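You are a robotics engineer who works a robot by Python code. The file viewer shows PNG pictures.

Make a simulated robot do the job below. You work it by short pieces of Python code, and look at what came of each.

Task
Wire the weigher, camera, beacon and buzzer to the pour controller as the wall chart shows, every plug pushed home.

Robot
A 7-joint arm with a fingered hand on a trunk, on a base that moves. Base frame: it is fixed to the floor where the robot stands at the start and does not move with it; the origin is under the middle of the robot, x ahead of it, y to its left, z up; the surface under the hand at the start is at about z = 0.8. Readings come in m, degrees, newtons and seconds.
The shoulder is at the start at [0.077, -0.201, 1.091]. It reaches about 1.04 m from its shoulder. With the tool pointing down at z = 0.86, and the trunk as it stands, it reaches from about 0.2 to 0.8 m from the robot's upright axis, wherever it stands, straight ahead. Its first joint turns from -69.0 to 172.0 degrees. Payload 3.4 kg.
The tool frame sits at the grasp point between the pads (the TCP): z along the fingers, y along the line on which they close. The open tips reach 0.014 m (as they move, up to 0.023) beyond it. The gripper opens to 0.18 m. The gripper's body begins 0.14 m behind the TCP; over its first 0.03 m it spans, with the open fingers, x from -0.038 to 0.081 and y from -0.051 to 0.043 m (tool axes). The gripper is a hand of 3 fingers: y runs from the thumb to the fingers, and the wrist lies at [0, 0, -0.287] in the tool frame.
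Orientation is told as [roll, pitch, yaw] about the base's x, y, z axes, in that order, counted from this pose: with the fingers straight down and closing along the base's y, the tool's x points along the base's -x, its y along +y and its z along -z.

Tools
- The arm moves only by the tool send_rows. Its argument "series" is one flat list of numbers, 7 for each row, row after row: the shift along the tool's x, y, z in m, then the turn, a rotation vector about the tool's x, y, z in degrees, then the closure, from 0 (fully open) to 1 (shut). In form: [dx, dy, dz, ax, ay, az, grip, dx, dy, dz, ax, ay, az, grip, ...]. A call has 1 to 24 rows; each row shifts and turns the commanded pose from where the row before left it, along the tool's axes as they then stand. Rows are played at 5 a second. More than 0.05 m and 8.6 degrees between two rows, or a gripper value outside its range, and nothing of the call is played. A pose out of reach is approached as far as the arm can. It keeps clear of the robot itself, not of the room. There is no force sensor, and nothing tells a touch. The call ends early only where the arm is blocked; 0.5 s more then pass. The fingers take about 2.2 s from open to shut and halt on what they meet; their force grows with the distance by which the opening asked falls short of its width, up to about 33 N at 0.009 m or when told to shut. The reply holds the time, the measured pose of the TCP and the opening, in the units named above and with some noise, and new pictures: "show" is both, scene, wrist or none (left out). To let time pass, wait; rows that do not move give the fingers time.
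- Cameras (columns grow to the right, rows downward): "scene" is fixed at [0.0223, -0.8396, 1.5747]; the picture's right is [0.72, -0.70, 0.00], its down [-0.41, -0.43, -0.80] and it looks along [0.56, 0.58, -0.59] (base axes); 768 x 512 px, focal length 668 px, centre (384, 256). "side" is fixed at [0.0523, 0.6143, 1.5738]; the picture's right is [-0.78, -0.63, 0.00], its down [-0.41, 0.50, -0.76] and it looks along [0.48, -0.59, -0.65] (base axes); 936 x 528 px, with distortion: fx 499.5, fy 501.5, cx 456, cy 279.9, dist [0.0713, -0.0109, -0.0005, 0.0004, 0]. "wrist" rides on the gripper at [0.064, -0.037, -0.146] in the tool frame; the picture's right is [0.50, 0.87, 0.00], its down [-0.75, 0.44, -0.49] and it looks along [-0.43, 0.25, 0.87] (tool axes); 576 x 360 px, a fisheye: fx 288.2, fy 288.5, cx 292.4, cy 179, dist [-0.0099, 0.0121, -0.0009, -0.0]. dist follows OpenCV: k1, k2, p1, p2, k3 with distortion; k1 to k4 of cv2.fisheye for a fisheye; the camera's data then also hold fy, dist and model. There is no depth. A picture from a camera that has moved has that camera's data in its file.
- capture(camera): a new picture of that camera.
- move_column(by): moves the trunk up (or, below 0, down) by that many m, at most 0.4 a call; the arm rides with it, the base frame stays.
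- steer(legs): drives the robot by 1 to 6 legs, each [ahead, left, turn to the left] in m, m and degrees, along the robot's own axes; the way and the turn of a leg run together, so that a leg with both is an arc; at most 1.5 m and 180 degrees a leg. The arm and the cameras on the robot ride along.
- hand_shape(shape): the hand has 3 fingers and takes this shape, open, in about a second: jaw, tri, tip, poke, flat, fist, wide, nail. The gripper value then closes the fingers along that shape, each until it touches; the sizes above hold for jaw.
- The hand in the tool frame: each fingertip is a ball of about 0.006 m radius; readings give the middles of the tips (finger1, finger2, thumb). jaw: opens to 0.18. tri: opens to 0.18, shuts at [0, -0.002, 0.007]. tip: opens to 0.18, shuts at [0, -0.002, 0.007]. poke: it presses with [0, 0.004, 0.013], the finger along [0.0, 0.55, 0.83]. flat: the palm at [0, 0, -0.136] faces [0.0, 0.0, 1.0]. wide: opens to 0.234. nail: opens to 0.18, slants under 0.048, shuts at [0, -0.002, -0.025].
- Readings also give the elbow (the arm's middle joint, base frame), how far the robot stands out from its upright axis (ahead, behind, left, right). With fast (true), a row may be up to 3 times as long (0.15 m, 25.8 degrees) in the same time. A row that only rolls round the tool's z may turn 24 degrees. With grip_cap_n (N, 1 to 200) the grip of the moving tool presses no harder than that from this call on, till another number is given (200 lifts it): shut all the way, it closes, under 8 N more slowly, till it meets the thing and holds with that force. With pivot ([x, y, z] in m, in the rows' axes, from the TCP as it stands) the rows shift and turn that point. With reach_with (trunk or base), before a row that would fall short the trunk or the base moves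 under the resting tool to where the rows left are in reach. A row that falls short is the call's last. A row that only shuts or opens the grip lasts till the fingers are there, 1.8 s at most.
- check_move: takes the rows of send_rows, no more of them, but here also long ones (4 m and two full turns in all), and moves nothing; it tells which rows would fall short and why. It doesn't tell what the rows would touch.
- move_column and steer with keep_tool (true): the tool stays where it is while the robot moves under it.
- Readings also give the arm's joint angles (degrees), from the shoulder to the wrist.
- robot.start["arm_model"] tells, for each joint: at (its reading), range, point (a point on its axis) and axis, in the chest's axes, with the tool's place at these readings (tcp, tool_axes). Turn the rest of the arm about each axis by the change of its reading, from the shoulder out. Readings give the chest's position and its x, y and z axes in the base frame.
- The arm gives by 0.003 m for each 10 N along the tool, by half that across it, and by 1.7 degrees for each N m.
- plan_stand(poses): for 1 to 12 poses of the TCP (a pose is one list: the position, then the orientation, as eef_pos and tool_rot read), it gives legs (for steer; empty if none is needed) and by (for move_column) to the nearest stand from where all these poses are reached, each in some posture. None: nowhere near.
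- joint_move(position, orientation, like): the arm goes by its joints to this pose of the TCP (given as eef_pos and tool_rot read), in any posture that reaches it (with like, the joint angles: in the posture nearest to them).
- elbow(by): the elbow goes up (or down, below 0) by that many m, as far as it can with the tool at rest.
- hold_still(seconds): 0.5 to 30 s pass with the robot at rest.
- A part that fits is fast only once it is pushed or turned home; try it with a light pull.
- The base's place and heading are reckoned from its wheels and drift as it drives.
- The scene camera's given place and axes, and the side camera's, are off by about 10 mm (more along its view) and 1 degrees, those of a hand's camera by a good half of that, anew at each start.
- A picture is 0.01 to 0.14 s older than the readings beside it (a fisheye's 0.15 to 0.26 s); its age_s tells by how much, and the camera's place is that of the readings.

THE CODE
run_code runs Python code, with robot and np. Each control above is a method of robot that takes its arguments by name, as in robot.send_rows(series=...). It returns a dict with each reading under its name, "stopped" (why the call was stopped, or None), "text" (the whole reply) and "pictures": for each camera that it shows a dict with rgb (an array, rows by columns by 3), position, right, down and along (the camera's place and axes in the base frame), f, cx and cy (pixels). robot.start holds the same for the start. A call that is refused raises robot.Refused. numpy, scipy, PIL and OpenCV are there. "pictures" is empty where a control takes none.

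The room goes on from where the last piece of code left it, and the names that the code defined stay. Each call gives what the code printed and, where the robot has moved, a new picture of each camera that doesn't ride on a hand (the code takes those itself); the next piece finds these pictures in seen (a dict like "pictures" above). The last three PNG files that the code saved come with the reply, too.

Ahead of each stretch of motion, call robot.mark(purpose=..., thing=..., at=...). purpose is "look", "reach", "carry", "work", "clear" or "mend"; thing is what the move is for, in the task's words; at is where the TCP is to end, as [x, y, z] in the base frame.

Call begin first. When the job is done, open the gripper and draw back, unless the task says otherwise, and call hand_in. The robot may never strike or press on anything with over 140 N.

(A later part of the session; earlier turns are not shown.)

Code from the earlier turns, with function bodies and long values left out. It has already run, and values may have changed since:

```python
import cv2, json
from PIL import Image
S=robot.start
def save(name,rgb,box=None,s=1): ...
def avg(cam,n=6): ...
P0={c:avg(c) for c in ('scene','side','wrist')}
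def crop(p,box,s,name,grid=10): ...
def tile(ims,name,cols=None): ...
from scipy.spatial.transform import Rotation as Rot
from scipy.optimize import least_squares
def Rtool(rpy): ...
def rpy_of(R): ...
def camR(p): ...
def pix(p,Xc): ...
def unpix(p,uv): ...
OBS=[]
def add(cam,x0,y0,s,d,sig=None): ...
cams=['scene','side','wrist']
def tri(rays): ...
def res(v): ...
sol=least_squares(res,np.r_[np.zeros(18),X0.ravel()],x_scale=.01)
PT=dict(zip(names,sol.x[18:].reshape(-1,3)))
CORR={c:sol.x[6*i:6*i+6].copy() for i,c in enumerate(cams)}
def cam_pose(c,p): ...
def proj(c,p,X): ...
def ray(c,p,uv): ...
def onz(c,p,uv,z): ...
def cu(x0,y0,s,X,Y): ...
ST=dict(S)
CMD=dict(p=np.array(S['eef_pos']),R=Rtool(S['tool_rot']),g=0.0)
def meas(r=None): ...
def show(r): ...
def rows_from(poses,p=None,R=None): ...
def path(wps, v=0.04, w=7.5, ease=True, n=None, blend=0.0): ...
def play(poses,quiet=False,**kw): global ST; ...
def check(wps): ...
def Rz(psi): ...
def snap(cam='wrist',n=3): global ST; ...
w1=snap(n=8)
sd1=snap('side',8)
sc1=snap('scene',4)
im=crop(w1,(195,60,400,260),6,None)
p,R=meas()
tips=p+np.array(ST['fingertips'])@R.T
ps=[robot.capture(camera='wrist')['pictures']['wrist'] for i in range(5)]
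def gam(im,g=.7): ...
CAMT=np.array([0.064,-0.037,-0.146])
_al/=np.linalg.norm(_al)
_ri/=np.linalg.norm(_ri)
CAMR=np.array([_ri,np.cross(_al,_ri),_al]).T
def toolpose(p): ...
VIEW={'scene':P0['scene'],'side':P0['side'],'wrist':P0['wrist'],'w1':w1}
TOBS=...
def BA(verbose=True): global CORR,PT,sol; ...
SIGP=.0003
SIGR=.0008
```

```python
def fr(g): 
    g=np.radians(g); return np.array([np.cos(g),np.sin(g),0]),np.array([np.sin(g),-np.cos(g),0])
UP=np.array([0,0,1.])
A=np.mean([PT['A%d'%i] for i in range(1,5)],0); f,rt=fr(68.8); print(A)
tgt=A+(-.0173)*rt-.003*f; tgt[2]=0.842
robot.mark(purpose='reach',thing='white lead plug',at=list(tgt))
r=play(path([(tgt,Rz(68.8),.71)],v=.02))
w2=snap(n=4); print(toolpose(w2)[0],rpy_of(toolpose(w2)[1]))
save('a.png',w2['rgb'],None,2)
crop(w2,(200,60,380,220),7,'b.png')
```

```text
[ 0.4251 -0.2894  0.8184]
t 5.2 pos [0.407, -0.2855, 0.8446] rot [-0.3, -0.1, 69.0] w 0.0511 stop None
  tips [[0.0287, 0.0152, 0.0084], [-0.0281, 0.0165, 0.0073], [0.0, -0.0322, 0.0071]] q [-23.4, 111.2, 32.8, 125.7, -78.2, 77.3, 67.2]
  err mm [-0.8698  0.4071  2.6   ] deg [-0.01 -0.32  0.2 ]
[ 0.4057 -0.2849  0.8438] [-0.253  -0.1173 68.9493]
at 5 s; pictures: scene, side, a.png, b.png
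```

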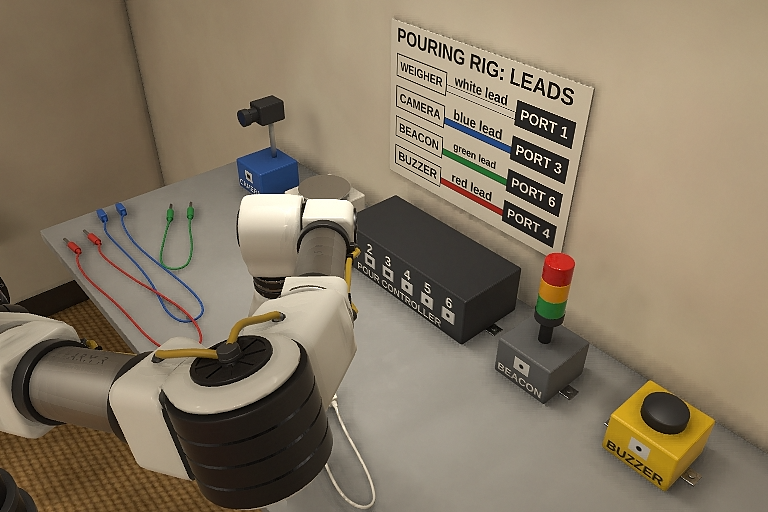

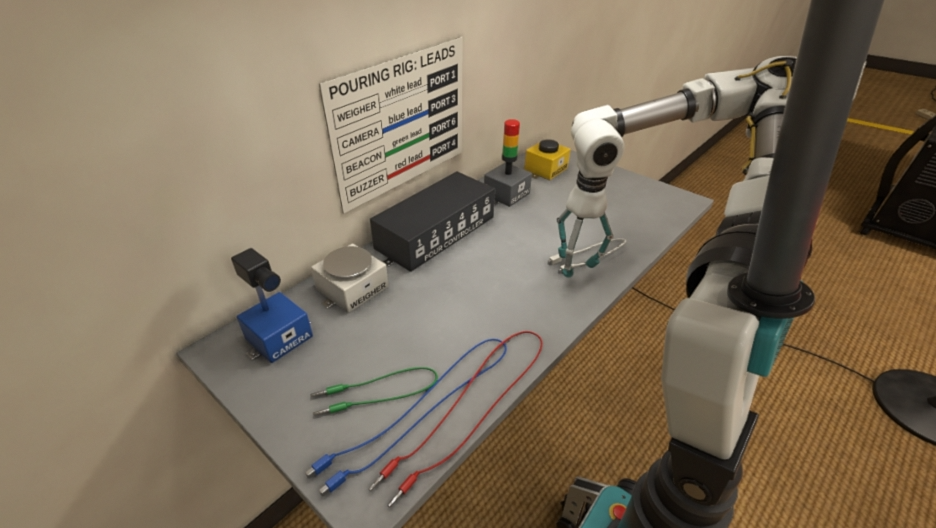

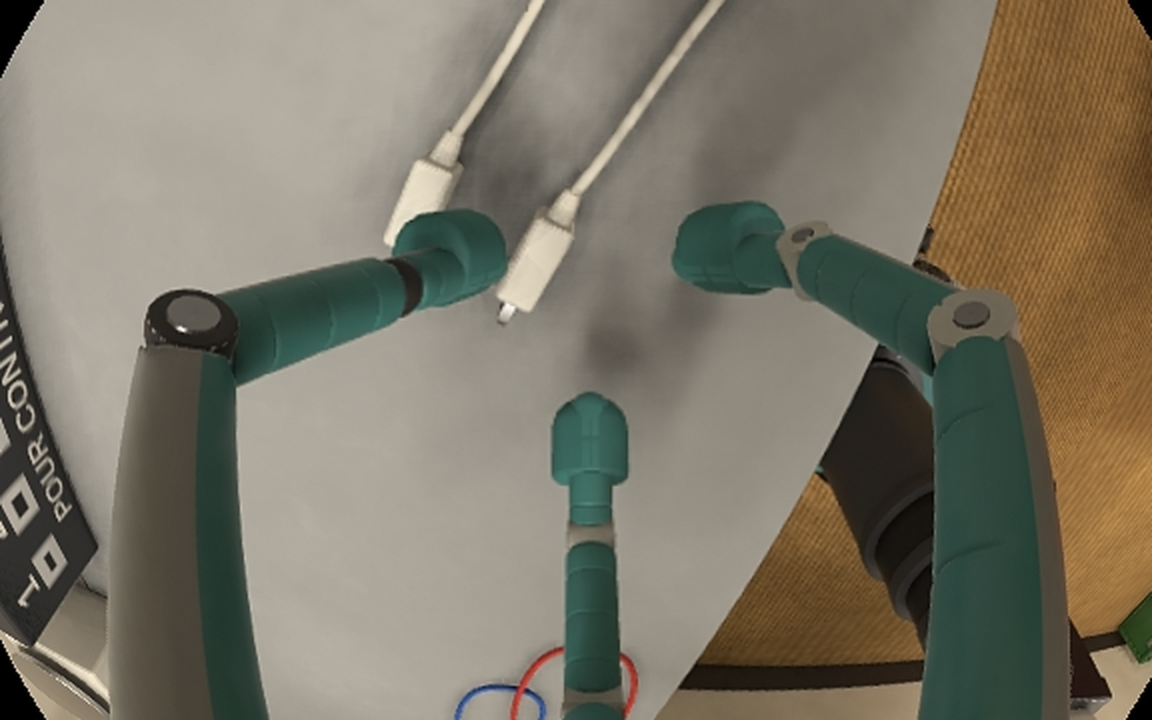

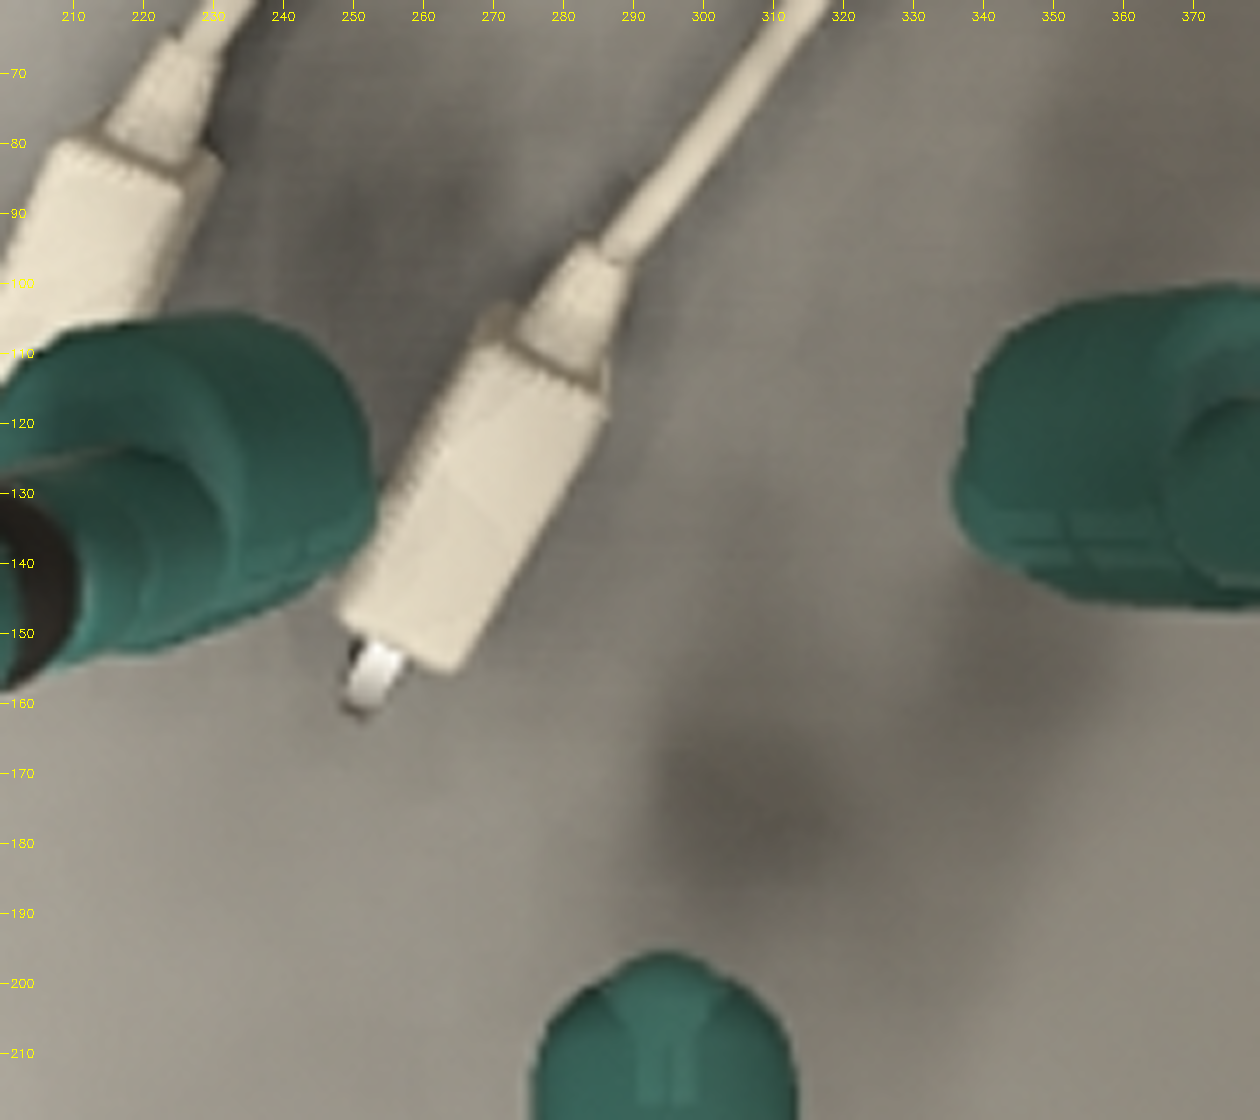

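```python
VIEW['w2']=w2
add('w2',200,60,7,dict(A1=(336,618),A2=(456,677),A3=(612,410),A4=(489,341)),.4)
print(proj('wrist',w2,[PT['p1'],PT['p2'],PT['p3'],PT['cFBL']]))
crop(w2,(0,190,70,330),8,'a.png',5)
```

```text
[[ 22.8934 282.1791]
 [  7.6248 253.9245]
 [ -8.3202 219.9308]
 [ 47.1098 274.9018]]
at 5 s; pictures: a.png
```

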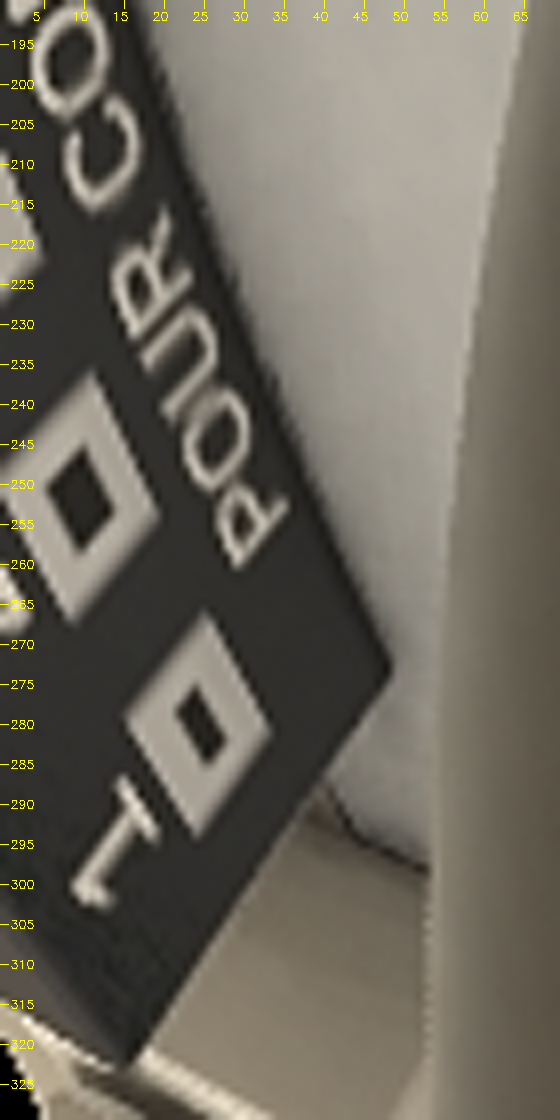

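```python
add('w2',0,190,8,dict(p1=(200,726),p2=(79,500),cFBL=(394,670),cFTL=(126,1072)))
SIGP=.0005; SIGR=.0017
BA()
p,R=toolpose(w2)
for k in ('A1','A2','A3','A4'):
    print(k, R.T@(PT[k]-p), R.T@(onz('wrist',w2,[o[2] for o in OBS if o[0]=='w2' and o[1]==k][0],PT[k][2])-p))
# rectified sockets
def rect(view,c,yaw=-3.7,half=.02,n=240):
    f,rt=fr(yaw); u=np.linspace(-half,half,n); U,V=np.meshgrid(u,-u)
    X=c+U[...,None]*rt+V[...,None]*UP
    uv=proj(view['cam'],view,X.reshape(-1,3)).reshape(n,n,2).astype(np.float32)
    im=cv2.remap(view['rgb'],uv[...,0],uv[...,1],cv2.INTER_CUBIC)
    for k in np.arange(-half,half+1e-9,.005):
        x=int((k+half)/(2*half)*(n-1)); im[-6:,x]=(255,0,0); im[x,:6]=(255,0,0)
    return im
tile([rect(w2,PT['p1'],n=400),rect(w2,PT['p2'],n=400),rect(w1,PT['p3'],n=400),rect(w1,PT['p4'],n=400),rect(w1,PT['p5'],n=400),rect(w1,PT['p6'],n=400)],'a.png',3)
```

```text
cost 45.20771128952941 dof 167
[[ 0.0109 -0.     -0.0013  0.0043  0.0144  0.0034]
 [ 0.0106 -0.0069  0.0015 -0.004   0.0054  0.0064]
 [-0.0008 -0.      0.009  -0.0043 -0.0028  0.0077]] [0.0005 0.0005 0.0016 0.002  0.0026 0.003 ]
{'wrist': array([ 0. ,  0.2,  0.2, -0.8, -0.4,  0.2]), 'w1': array([-0.4, -0.1, -0.5,  1.4,  2.8,  2.4]), 'w2': array([ 0.4, -0.1,  0.3, -0.9, -2.1, -1.8])}
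A1 [ 0.4352 -0.2787  0.8182] [0.5505 0.8136 1.6884]
A2 [ 0.4238 -0.2746  0.8187] [0.5514 0.8187 1.667 ]
A3 [ 0.4135 -0.3013  0.8188] [0.5678 0.7981 1.6805]
A4 [ 0.4248 -0.3056  0.8179] [0.5626 0.7917 1.7061]
cFBL [ 0.7144 -0.0523  0.8037] [1.4566 1.516  2.0518]
p1 [ 0.7106 -0.0851  0.847 ] [0.9692 1.1736 1.842 ]
p2 [ 0.7071 -0.1349  0.8469] [0.8852 1.1561 1.8451]
p3 [ 0.7034 -0.1846  0.8473] [0.8377 1.1421 1.8472]
p4 [ 0.7006 -0.2346  0.8469] [0.8094 1.1325 1.8449]
p5 [ 0.6974 -0.2845  0.8469] [0.8246 1.1253 1.8443]
p6 [ 0.6941 -0.3344  0.847 ] [0.8734 1.1222 1.8447]
pB [ 0.6846 -0.4887  0.847 ] [1.2498 1.3146 1.9104]
pK [0.7324 0.2779 0.8469] [2.1031 1.6854 1.8943]
pW [0.7202 0.0784 0.8472] [1.4603 1.3838 1.8897]
pZ [ 0.672  -0.6875  0.8469] [1.7386 1.4973 1.9493]
A1 [-0.0164 -0.0252  0.0257] [-0.0159 -0.0245  0.0257]
A2 [-0.0161 -0.0131  0.0252] [-0.0156 -0.0125  0.0252]
A3 [ 0.0125 -0.013   0.025 ] [ 0.0131 -0.0125  0.025 ]
A4 [ 0.0125 -0.0252  0.026 ] [ 0.0132 -0.0244  0.026 ]
at 5 s; pictures: a.png
```

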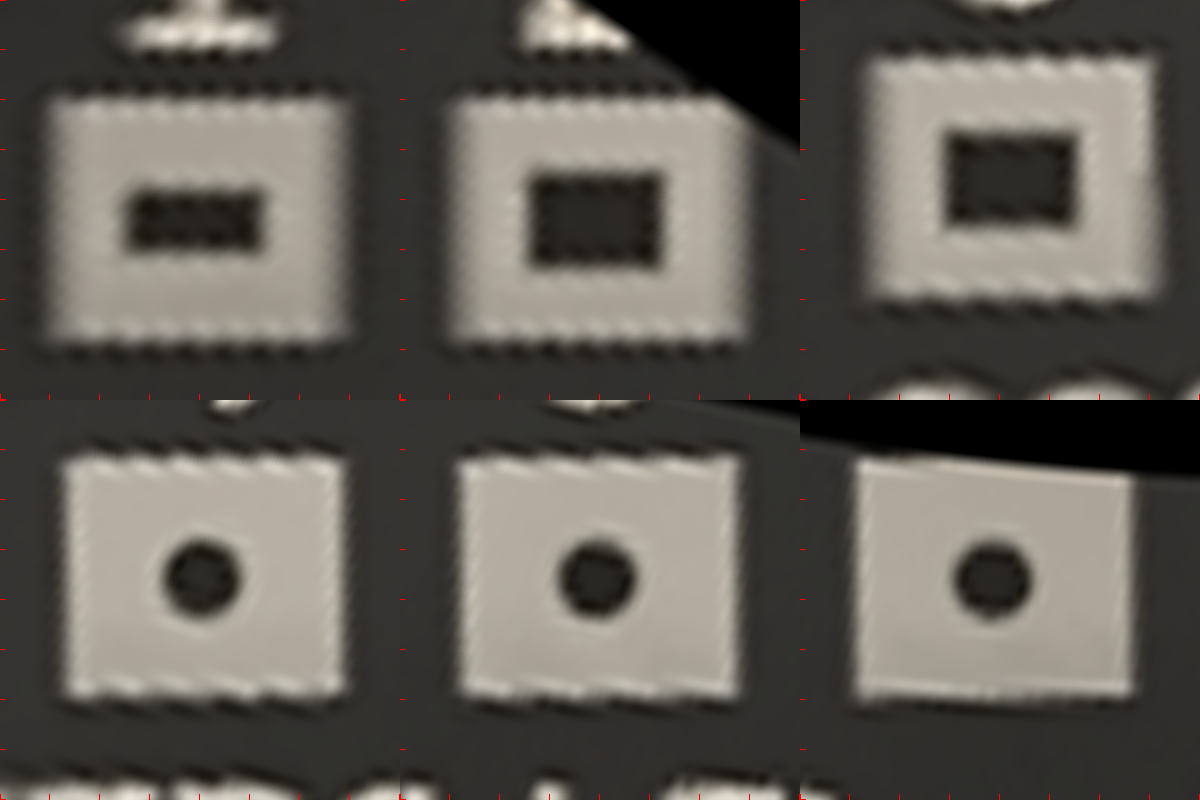

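```python
def rel(dp,dR=None,g=None):
    return (CMD['p']+np.array(dp),CMD['R'] if dR is None else dR@CMD['R'],CMD['g'] if g is None else g)
r=play(path([rel(.0015*rt+[0,0,-.008]),rel(.0015*rt+[0,0,-.019])],v=.004,ease=False))
w3=snap(n=3); print(toolpose(w3)[0],rpy_of(toolpose(w3)[1]))
crop(w3,(170,40,400,230),5,'b.png')
crop(snap('side'),(535,215,635,295),10,'a.png')
```

```text
t 6.7 pos [0.4074, -0.2842, 0.8235] rot [-0.3, 0.0, 69.0] w 0.0511 stop None
  tips [[0.0287, 0.0152, 0.0084], [-0.0281, 0.0165, 0.0073], [0.0, -0.0322, 0.0071]] q [-25.6, 111.8, 31.7, 125.7, -80.0, 74.5, 67.8]
  err mm [-1.8683  2.2496  0.5   ] deg [-0.11 -0.28  0.2 ]
[ 0.4086 -0.2835  0.8227] [-0.33   -0.0597 68.9695]
at 7 s; pictures: scene, side, b.png, a.png
```

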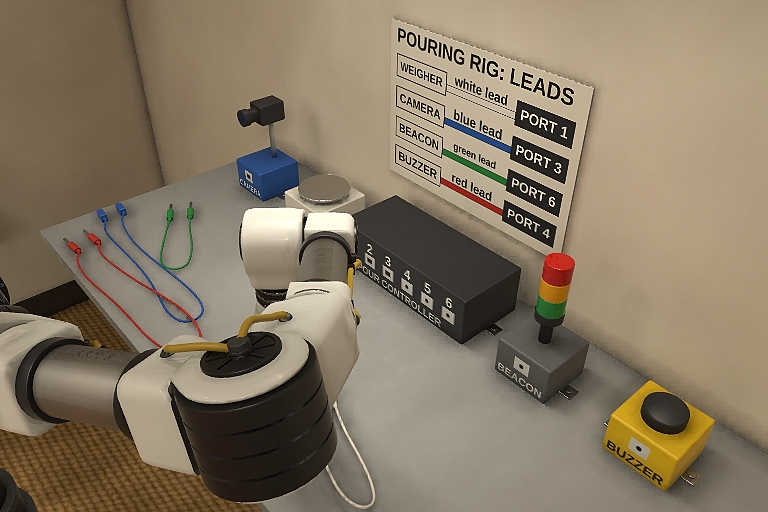

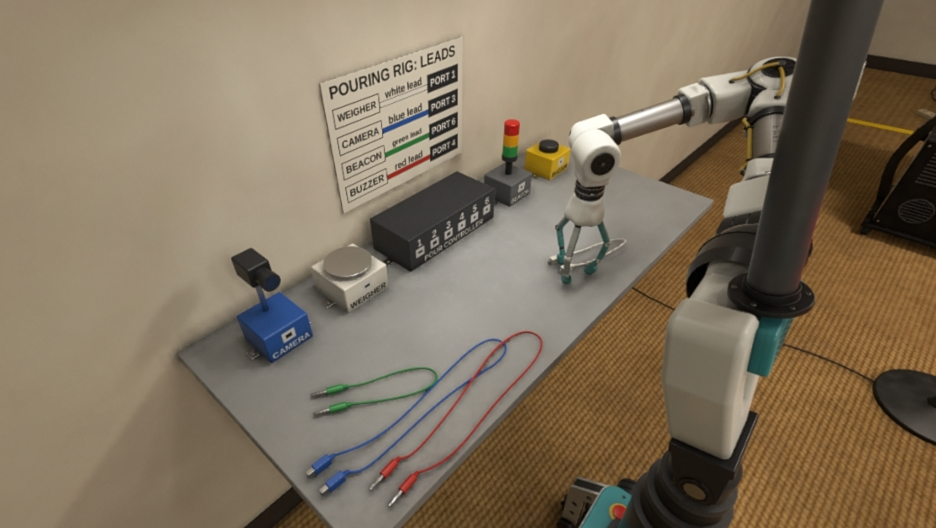

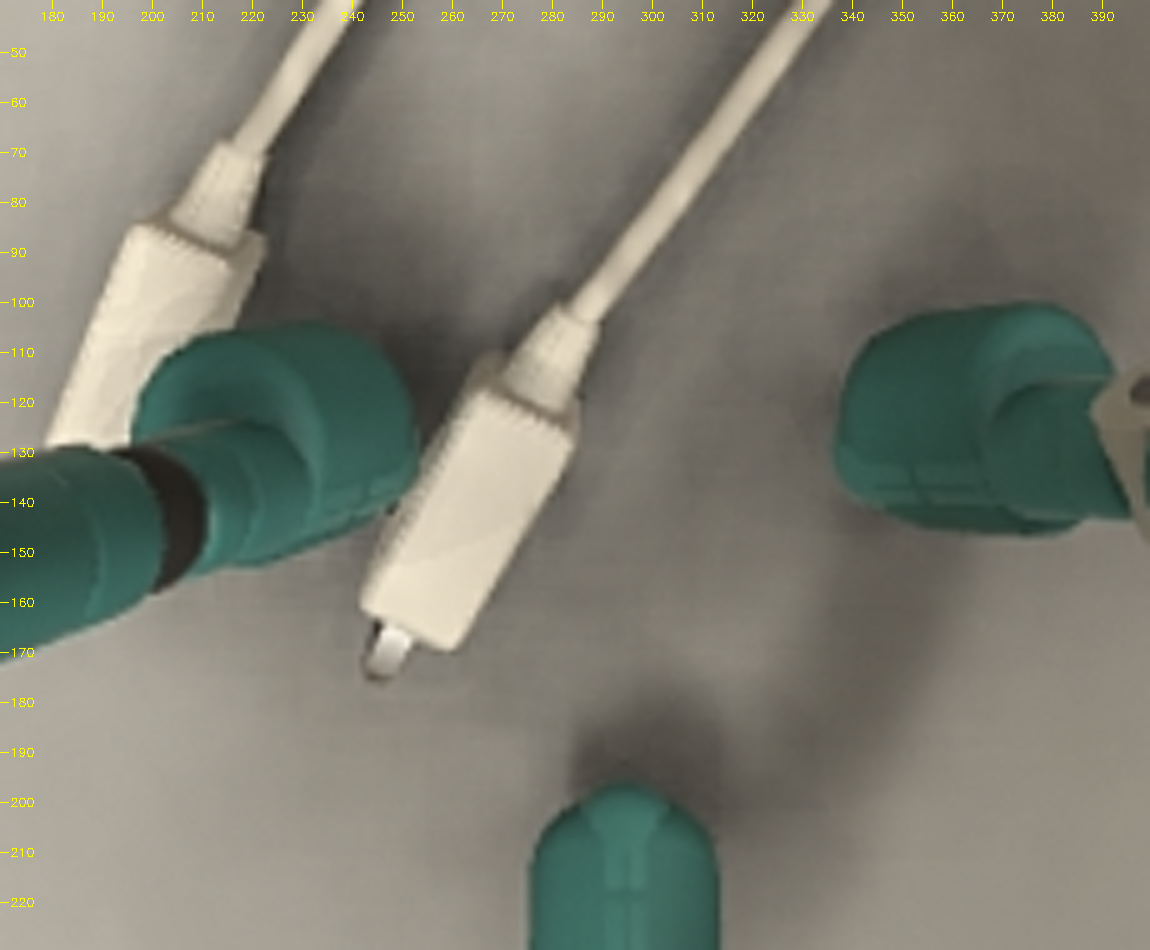

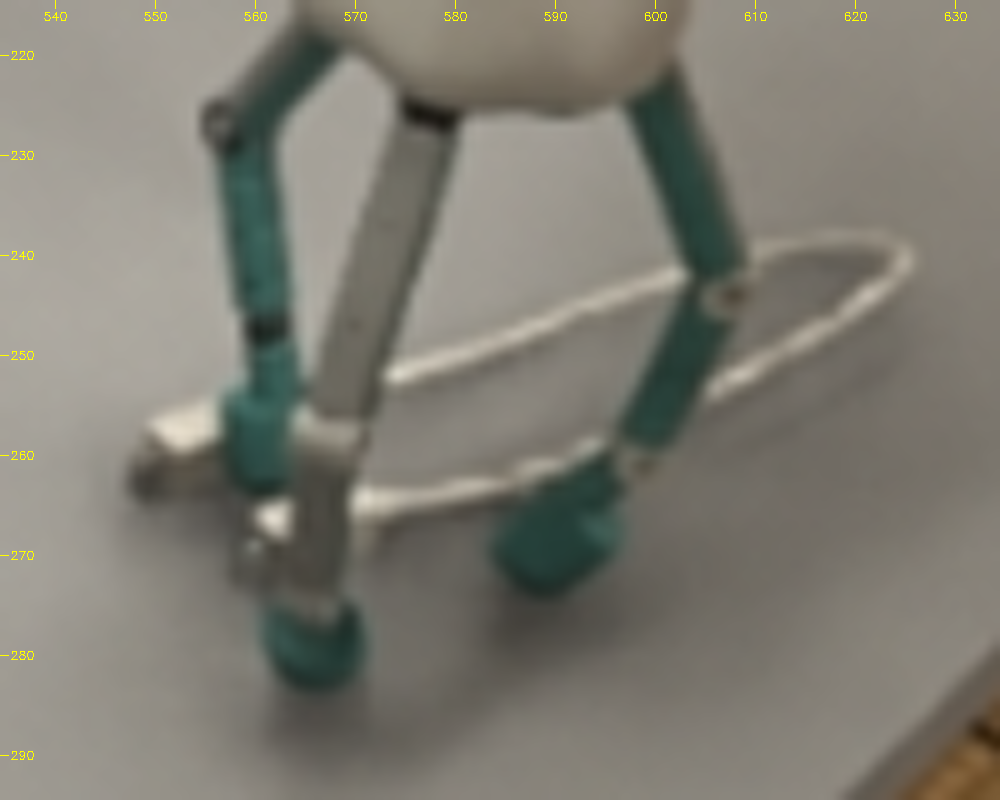

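```python
r=play(path([rel([0,0,-.0055])],v=.002,ease=False))
w4=snap(n=3); print(toolpose(w4)[0],rpy_of(toolpose(w4)[1]))
crop(w4,(170,40,400,230),5,'b.png')
crop(snap('side'),(535,215,635,295),10,'a.png')
```

```text
t 7.7 pos [0.4081, -0.2844, 0.8188] rot [-0.3, -0.1, 69.0] w 0.0511 stop None
  tips [[0.0287, 0.0152, 0.0084], [-0.0281, 0.0165, 0.0073], [0.0, -0.0322, 0.0071]] q [-26.2, 111.8, 31.4, 125.7, -80.6, 73.8, 67.9]
  err mm [-1.1683  2.0496  1.3   ] deg [-0.01 -0.32  0.2 ]
[ 0.4081 -0.2853  0.818 ] [-0.2155  0.0261 68.936 ]
at 8 s; pictures: scene, side, b.png, a.png
```

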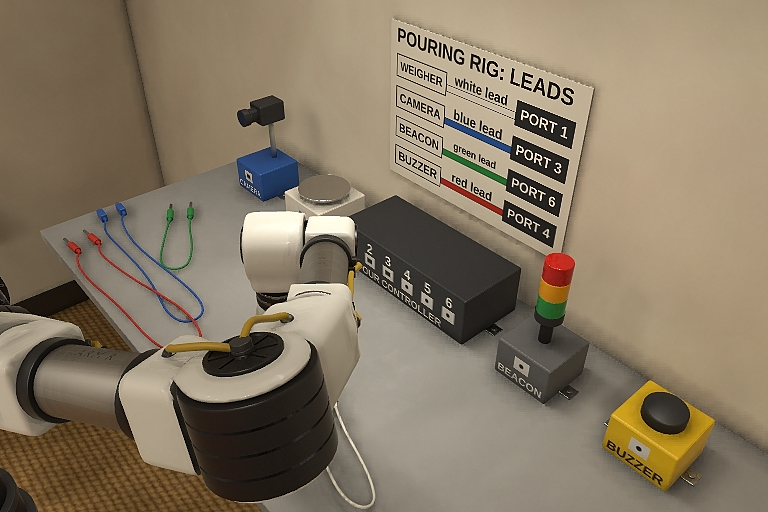

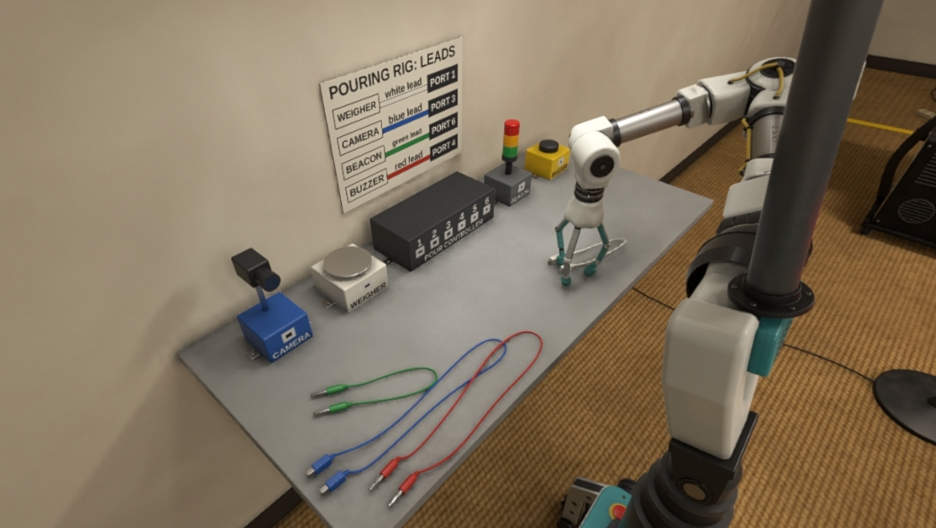

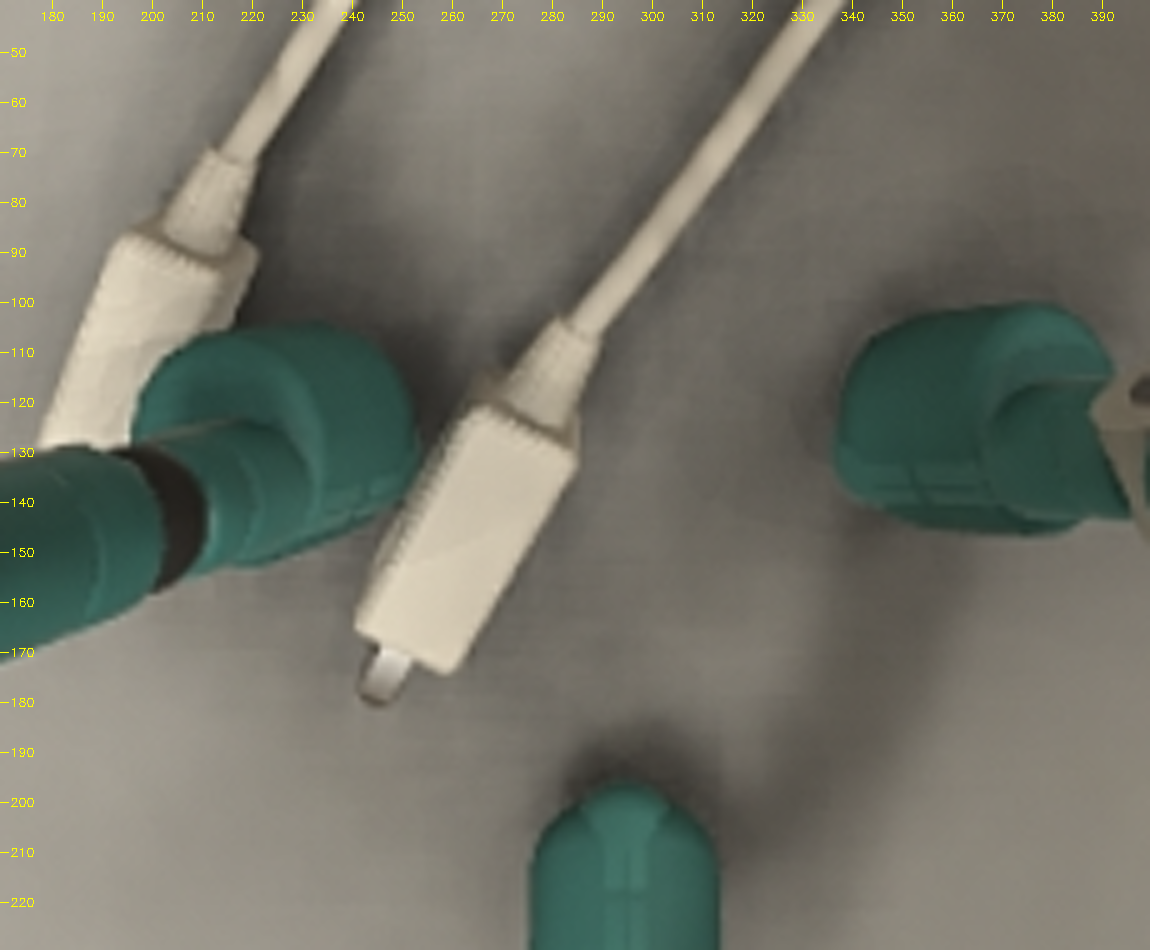

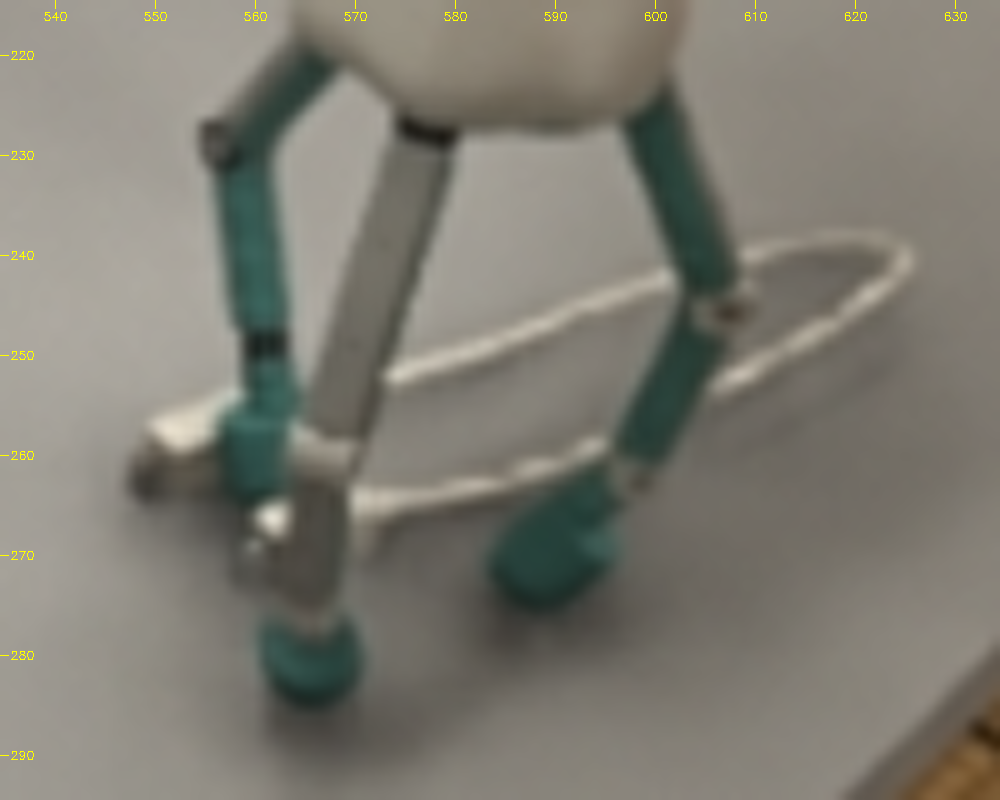

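```python
from skimage import measure
```

```text
Traceback (most recent call last):
  File "code17", line 2, in <module>
    from skimage import measure
ModuleNotFoundError: No module named 'skimage'
at 8 s; pictures: none, as the robot has not moved
```

```python
from scipy.spatial import ConvexHull
def greenmask(rgb,s=4):
    im=cv2.resize(rgb,None,fx=s,fy=s,interpolation=cv2.INTER_CUBIC).astype(float)
    return ((im[...,1]-im[...,0])/(im[...,1]+10)>.16).astype(np.uint8)
def contour(view,s=4):
    cs,_=cv2.findContours(greenmask(view['rgb'],s),cv2.RETR_LIST,cv2.CHAIN_APPROX_NONE)
    return (np.vstack([c[:,0] for c in cs if len(c)>100])+.5)/s-.5
ER=np.array([[.866,.5,0],[-.866,.5,0],[0,-1,0]]); ZT=np.array([0,0,1.])
_ph=np.linspace(0,2*np.pi,36,endpoint=False)
_sp=np.array([[np.cos(a)*np.cos(b),np.sin(a)*np.cos(b),np.sin(b)] for a in _ph for b in np.linspace(-1.5,1.5,17)])
def padpts(B,i,sig,o,a,b,e,L,rr,b0):
    er=ER[i]; d=-np.sin(sig)*er+np.cos(sig)*ZT; n=np.cos(sig)*er+np.sin(sig)*ZT; t=np.cross(d,n)
    pts=[]
    for u in np.linspace(0,np.pi/2,7):
        k=rr*(1-np.cos(u)); pts.append(B+o*n+(e-rr+rr*np.sin(u))*d+np.outer(np.cos(_ph),n)*(a-k)+np.outer(np.sin(_ph),t)*(b-k))
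    pts.append(B+o*n-L*d+np.outer(np.cos(_ph),n)*a+np.outer(np.sin(_ph),t)*b)
    return np.vstack(pts),np.vstack([B+b0*_sp,B-.028*d+b0*_sp])
def tproj(Xt,d=None,view=None):
    d=CORR['wrist'] if d is None else d
    return pix(w1,(np.atleast_2d(Xt)-CAMT-CAMR@d[:3])@CAMR@Rot.from_rotvec(d[3:]).as_matrix())
def sdist(uv,pts):
    h=ConvexHull(uv); return (pts@h.equations[:,:2].T+h.equations[:,2]).max(1)
tipsets={'w1':np.array([[0.0223,0.014,0.007],[-0.0233,0.013,0.0071],[0.0004,-0.0254,0.0067]]),'w2':np.array([[0.0287,0.0152,0.0084],[-0.0281,0.0165,0.0073],[0.0,-0.0322,0.0071]]),'wrist':np.array(S['fingertips'])}
data=[]
for vi,v in enumerate(['w1','w2','wrist']):
    C=contour(VIEW[v]); rm=np.hypot(*tipsets[v][:,:2].T).mean()
    for i in range(3):
        B=ER[i]*rm+[0,0,.007]; u=tproj(B)[0]; sel=C[np.linalg.norm(C-u,axis=1)<(40 if i!=1 else 34)][::3]; data.append((vi,i,B,sel))
def rs(x):
    r=[]; d=x[10:16]
    for vi,i,B,sel in data:
        P_,C_=padpts(B,i,x[vi],*x[3:10]); r.append(np.minimum(sdist(tproj(P_,d),sel),sdist(tproj(C_,d),sel))*.3)
    r.append((d-CORR['wrist'])/np.array([.002,.002,.004,.004,.004,.004]))
    return np.concatenate(r)
x0=np.r_[.6,.55,0,.005,.012,.012,.005,.017,.004,.006,CORR['wrist']]
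so=least_squares(rs,x0,x_scale=np.r_[.1,.1,.1,[.002]*13],loss='soft_l1',f_scale=.2,diff_step=None)
print(np.degrees(so.x[:3]),so.x[3:10]*1e3,so.x[10:],so.cost)
ims=[]
for vi,v in enumerate(['w1','w2','wrist']):
    for i in range(3):
        _,_,B,sel=data[3*vi+i]; u=tproj(B)[0].astype(int); x0_,y0_=u[0]-50,u[1]-50
        im=crop(VIEW[v],(x0_,y0_,x0_+100,y0_+100),4,None,0)
        for Q in padpts(B,i,so.x[vi],*so.x[3:10]):
            uv=tproj(Q,so.x[10:]); h=uv[ConvexHull(uv).vertices]; cv2.polylines(im,[((h-[x0_,y0_]+.5)*4).astype(np.int32)],True,(255,0,0),1)
        ims.append(im)
    print('lowest',padpts(B,2,so.x[vi],*so.x[3:10])[0][:,2].max())
tile(ims,'a.png',3)
```

```text
[26.2964 24.4475 -1.7561] [15.7705 13.1995 12.31   22.227  -0.9181 13.4266  1.3214] [-0.0006 -0.0013  0.0073  0.0235 -0.0049  0.0069] 107.36701648194378
lowest 0.0351741913671838
lowest 0.03480774482023288
lowest 0.02874021905879984
at 8 s; pictures: a.png
```

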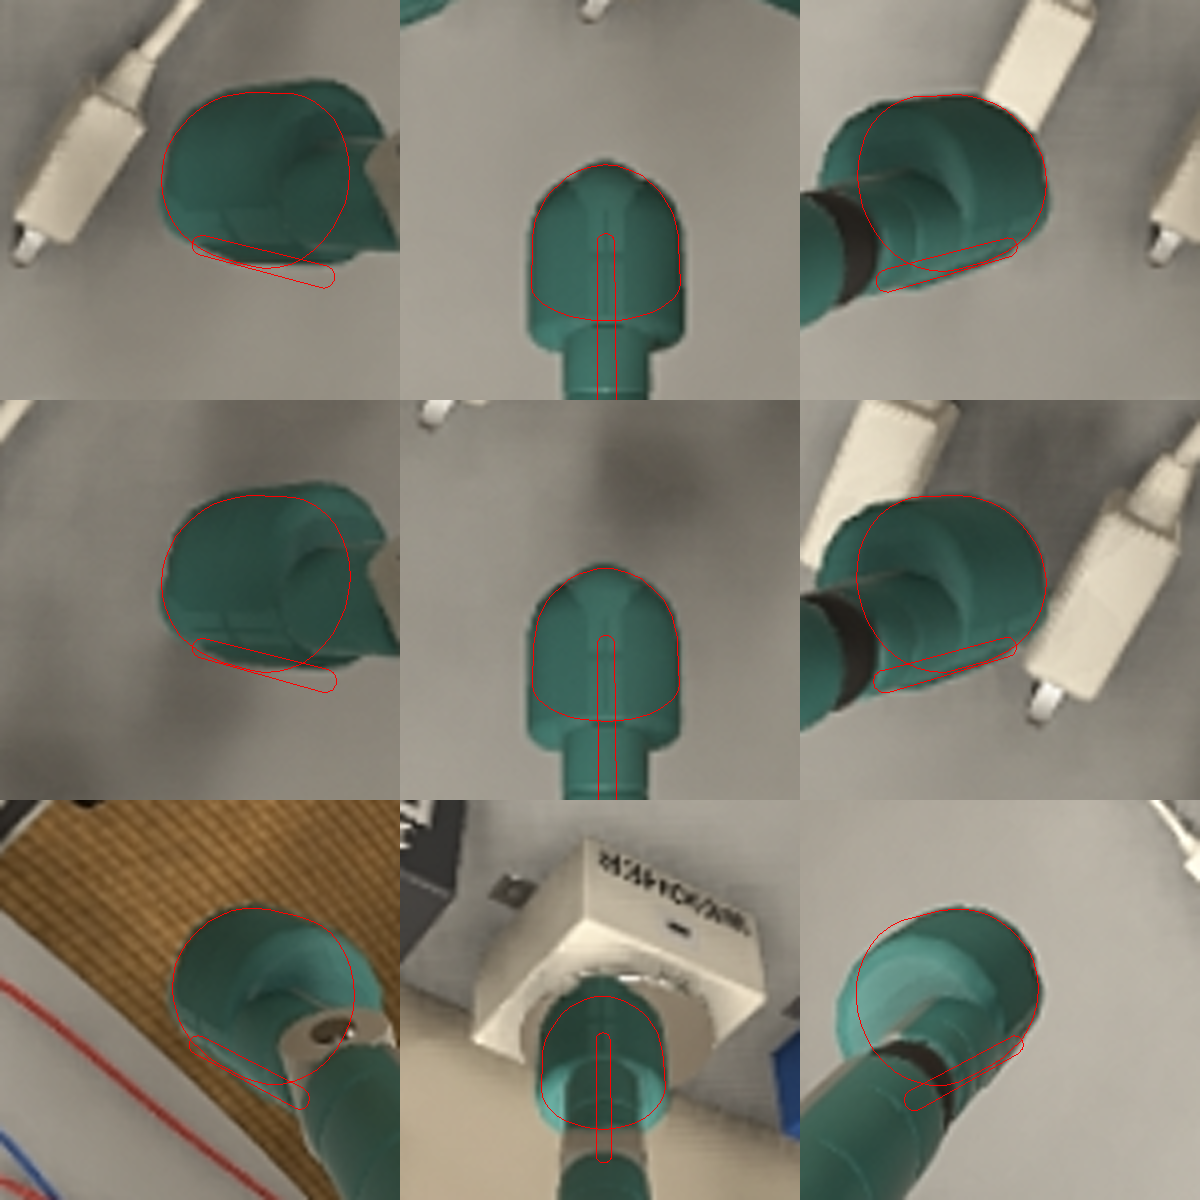

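```python
def par(x): # sig3, a,b,e,L,rr
    return (x[3]-.0063,x[3],x[4],x[5],x[6],x[7],.0063)
def rs(x):
    r=[]; d=x[8:14]
    for vi,i,B,sel in data:
        P_,C_=padpts(B,i,x[vi],*par(x)); r.append(np.minimum(sdist(tproj(P_,d),sel),sdist(tproj(C_,d),sel))*.3)
    r.append((d-CORR['wrist'])/np.array([.002,.002,.004,.004,.004,.004]))
    return np.concatenate(r)
x0=np.r_[.6,.55,0,.011,.011,.005,.017,.004,CORR['wrist']]
lo=np.r_[0,0,-.5,.007,.007,0,.01,.001,[-1]*6]; hi=np.r_[1,1,.5,.014,.014,.0075,.03,.009,[1]*6]
so=least_squares(rs,x0,x_scale=np.r_[.1,.1,.1,[.002]*11],loss='soft_l1',f_scale=.2,bounds=(lo,hi))
print(np.degrees(so.x[:3]),so.x[3:8]*1e3,so.x[8:],so.cost)
ims=[]
for vi,v in enumerate(['w1','w2','wrist']):
    for i in range(3):
        _,_,B,sel=data[3*vi+i]; u=tproj(B)[0].astype(int); x0_,y0_=u[0]-50,u[1]-50
        im=crop(VIEW[v],(x0_,y0_,x0_+100,y0_+100),4,None,0)
        for Q in padpts(B,i,so.x[vi],*par(so.x)):
            uv=tproj(Q,so.x[8:]); h=uv[ConvexHull(uv).vertices]; cv2.polylines(im,[((h-[x0_,y0_]+.5)*4).astype(np.int32)],True,(255,0,0),1)
        ims.append(im)
    print('lowest',padpts(B,2,so.x[vi],*par(so.x))[0][:,2].max())
tile(ims,'a.png',3)
```

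```text
[ 17.6307  15.227  -12.3498] [11.4229 10.8953  4.5791 12.9232  9.    ] [-0.0014  0.0071  0.0118  0.032  -0.0003  0.0104] 134.3781239074434
lowest 0.014062738440259437
lowest 0.013716078879084184
lowest 0.011094267577378277
at 8 s; pictures: a.png
```

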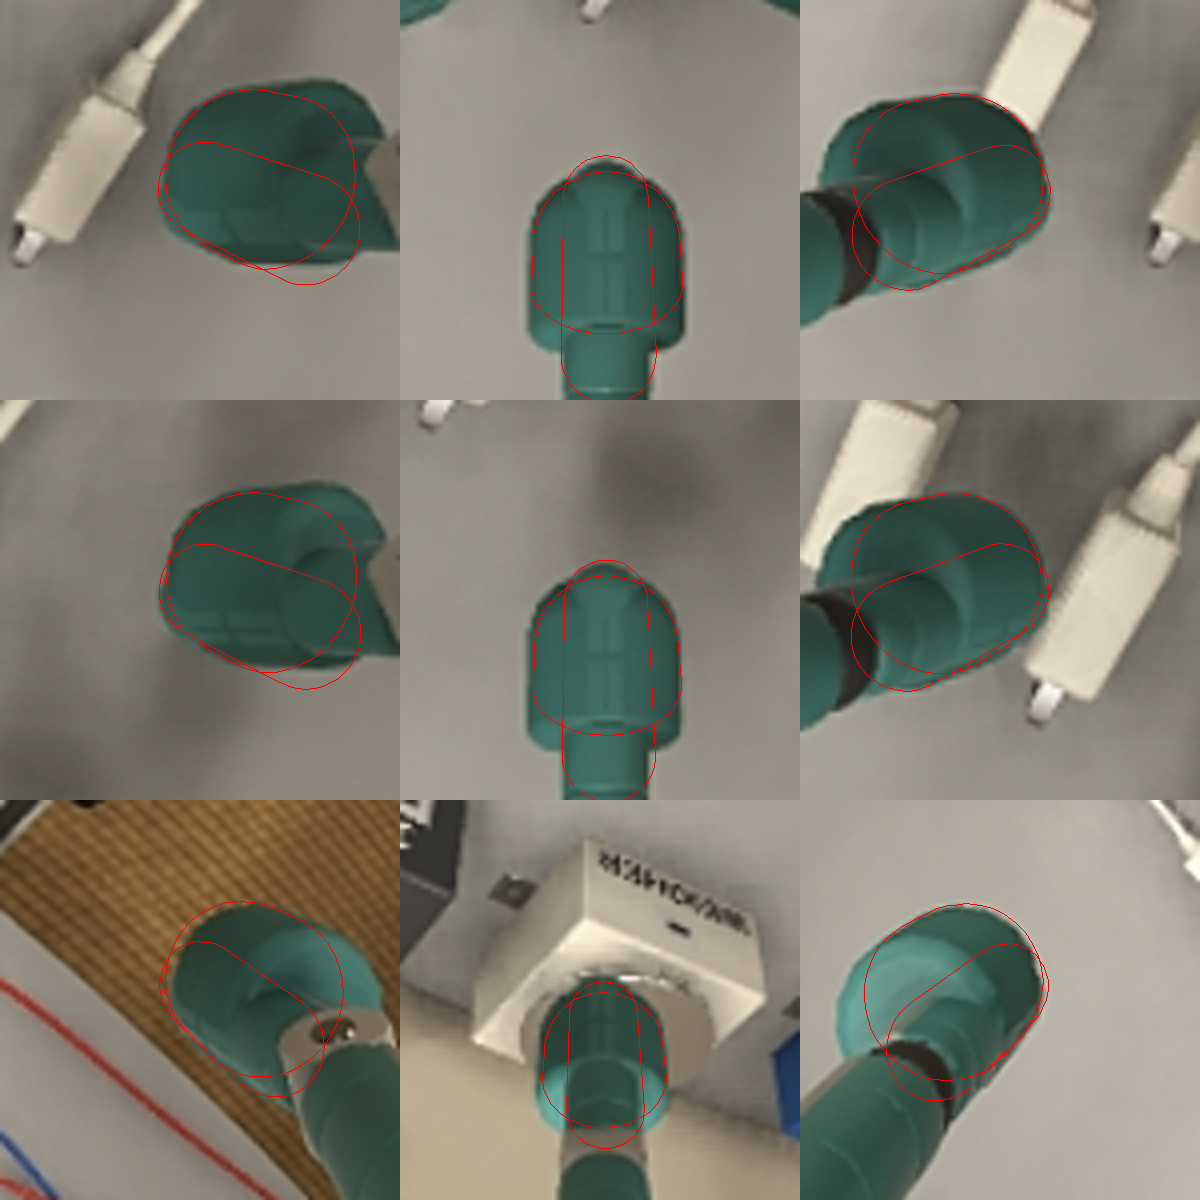

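```python
robot.mark(purpose='work',thing='white lead plug (roll it flat)',at=list(CMD['p']-.022*rt+[0,0,.014]))
r=play(path([rel(-.003*rt+[0,0,.0015]),rel(-.014*rt+[0,0,.011]),rel(-.021*rt+[0,0,.012]),rel(-.023*rt+[0,0,.022])],v=.0035,ease=False))
w5=snap(n=3); print(toolpose(w5)[0],rpy_of(toolpose(w5)[1]))
crop(w5,(170,40,400,230),5,'b.png')
crop(snap('side'),(535,215,635,295),10,'a.png')
```

```text
t 10.2 pos [0.3883, -0.2764, 0.8405] rot [-0.3, -0.1, 69.0] w 0.0511 stop None
  tips [[0.0287, 0.0152, 0.0084], [-0.0281, 0.0165, 0.0073], [0.0, -0.0322, 0.0071]] q [-20.8, 110.2, 31.6, 129.5, -78.5, 77.7, 70.1]
  err mm [0.4752 1.7322 1.    ] deg [-0.01 -0.32  0.2 ]
[ 0.3869 -0.2775  0.8402] [-0.3413 -0.0383 69.0648]
at 10 s; pictures: scene, side, b.png, a.png
```

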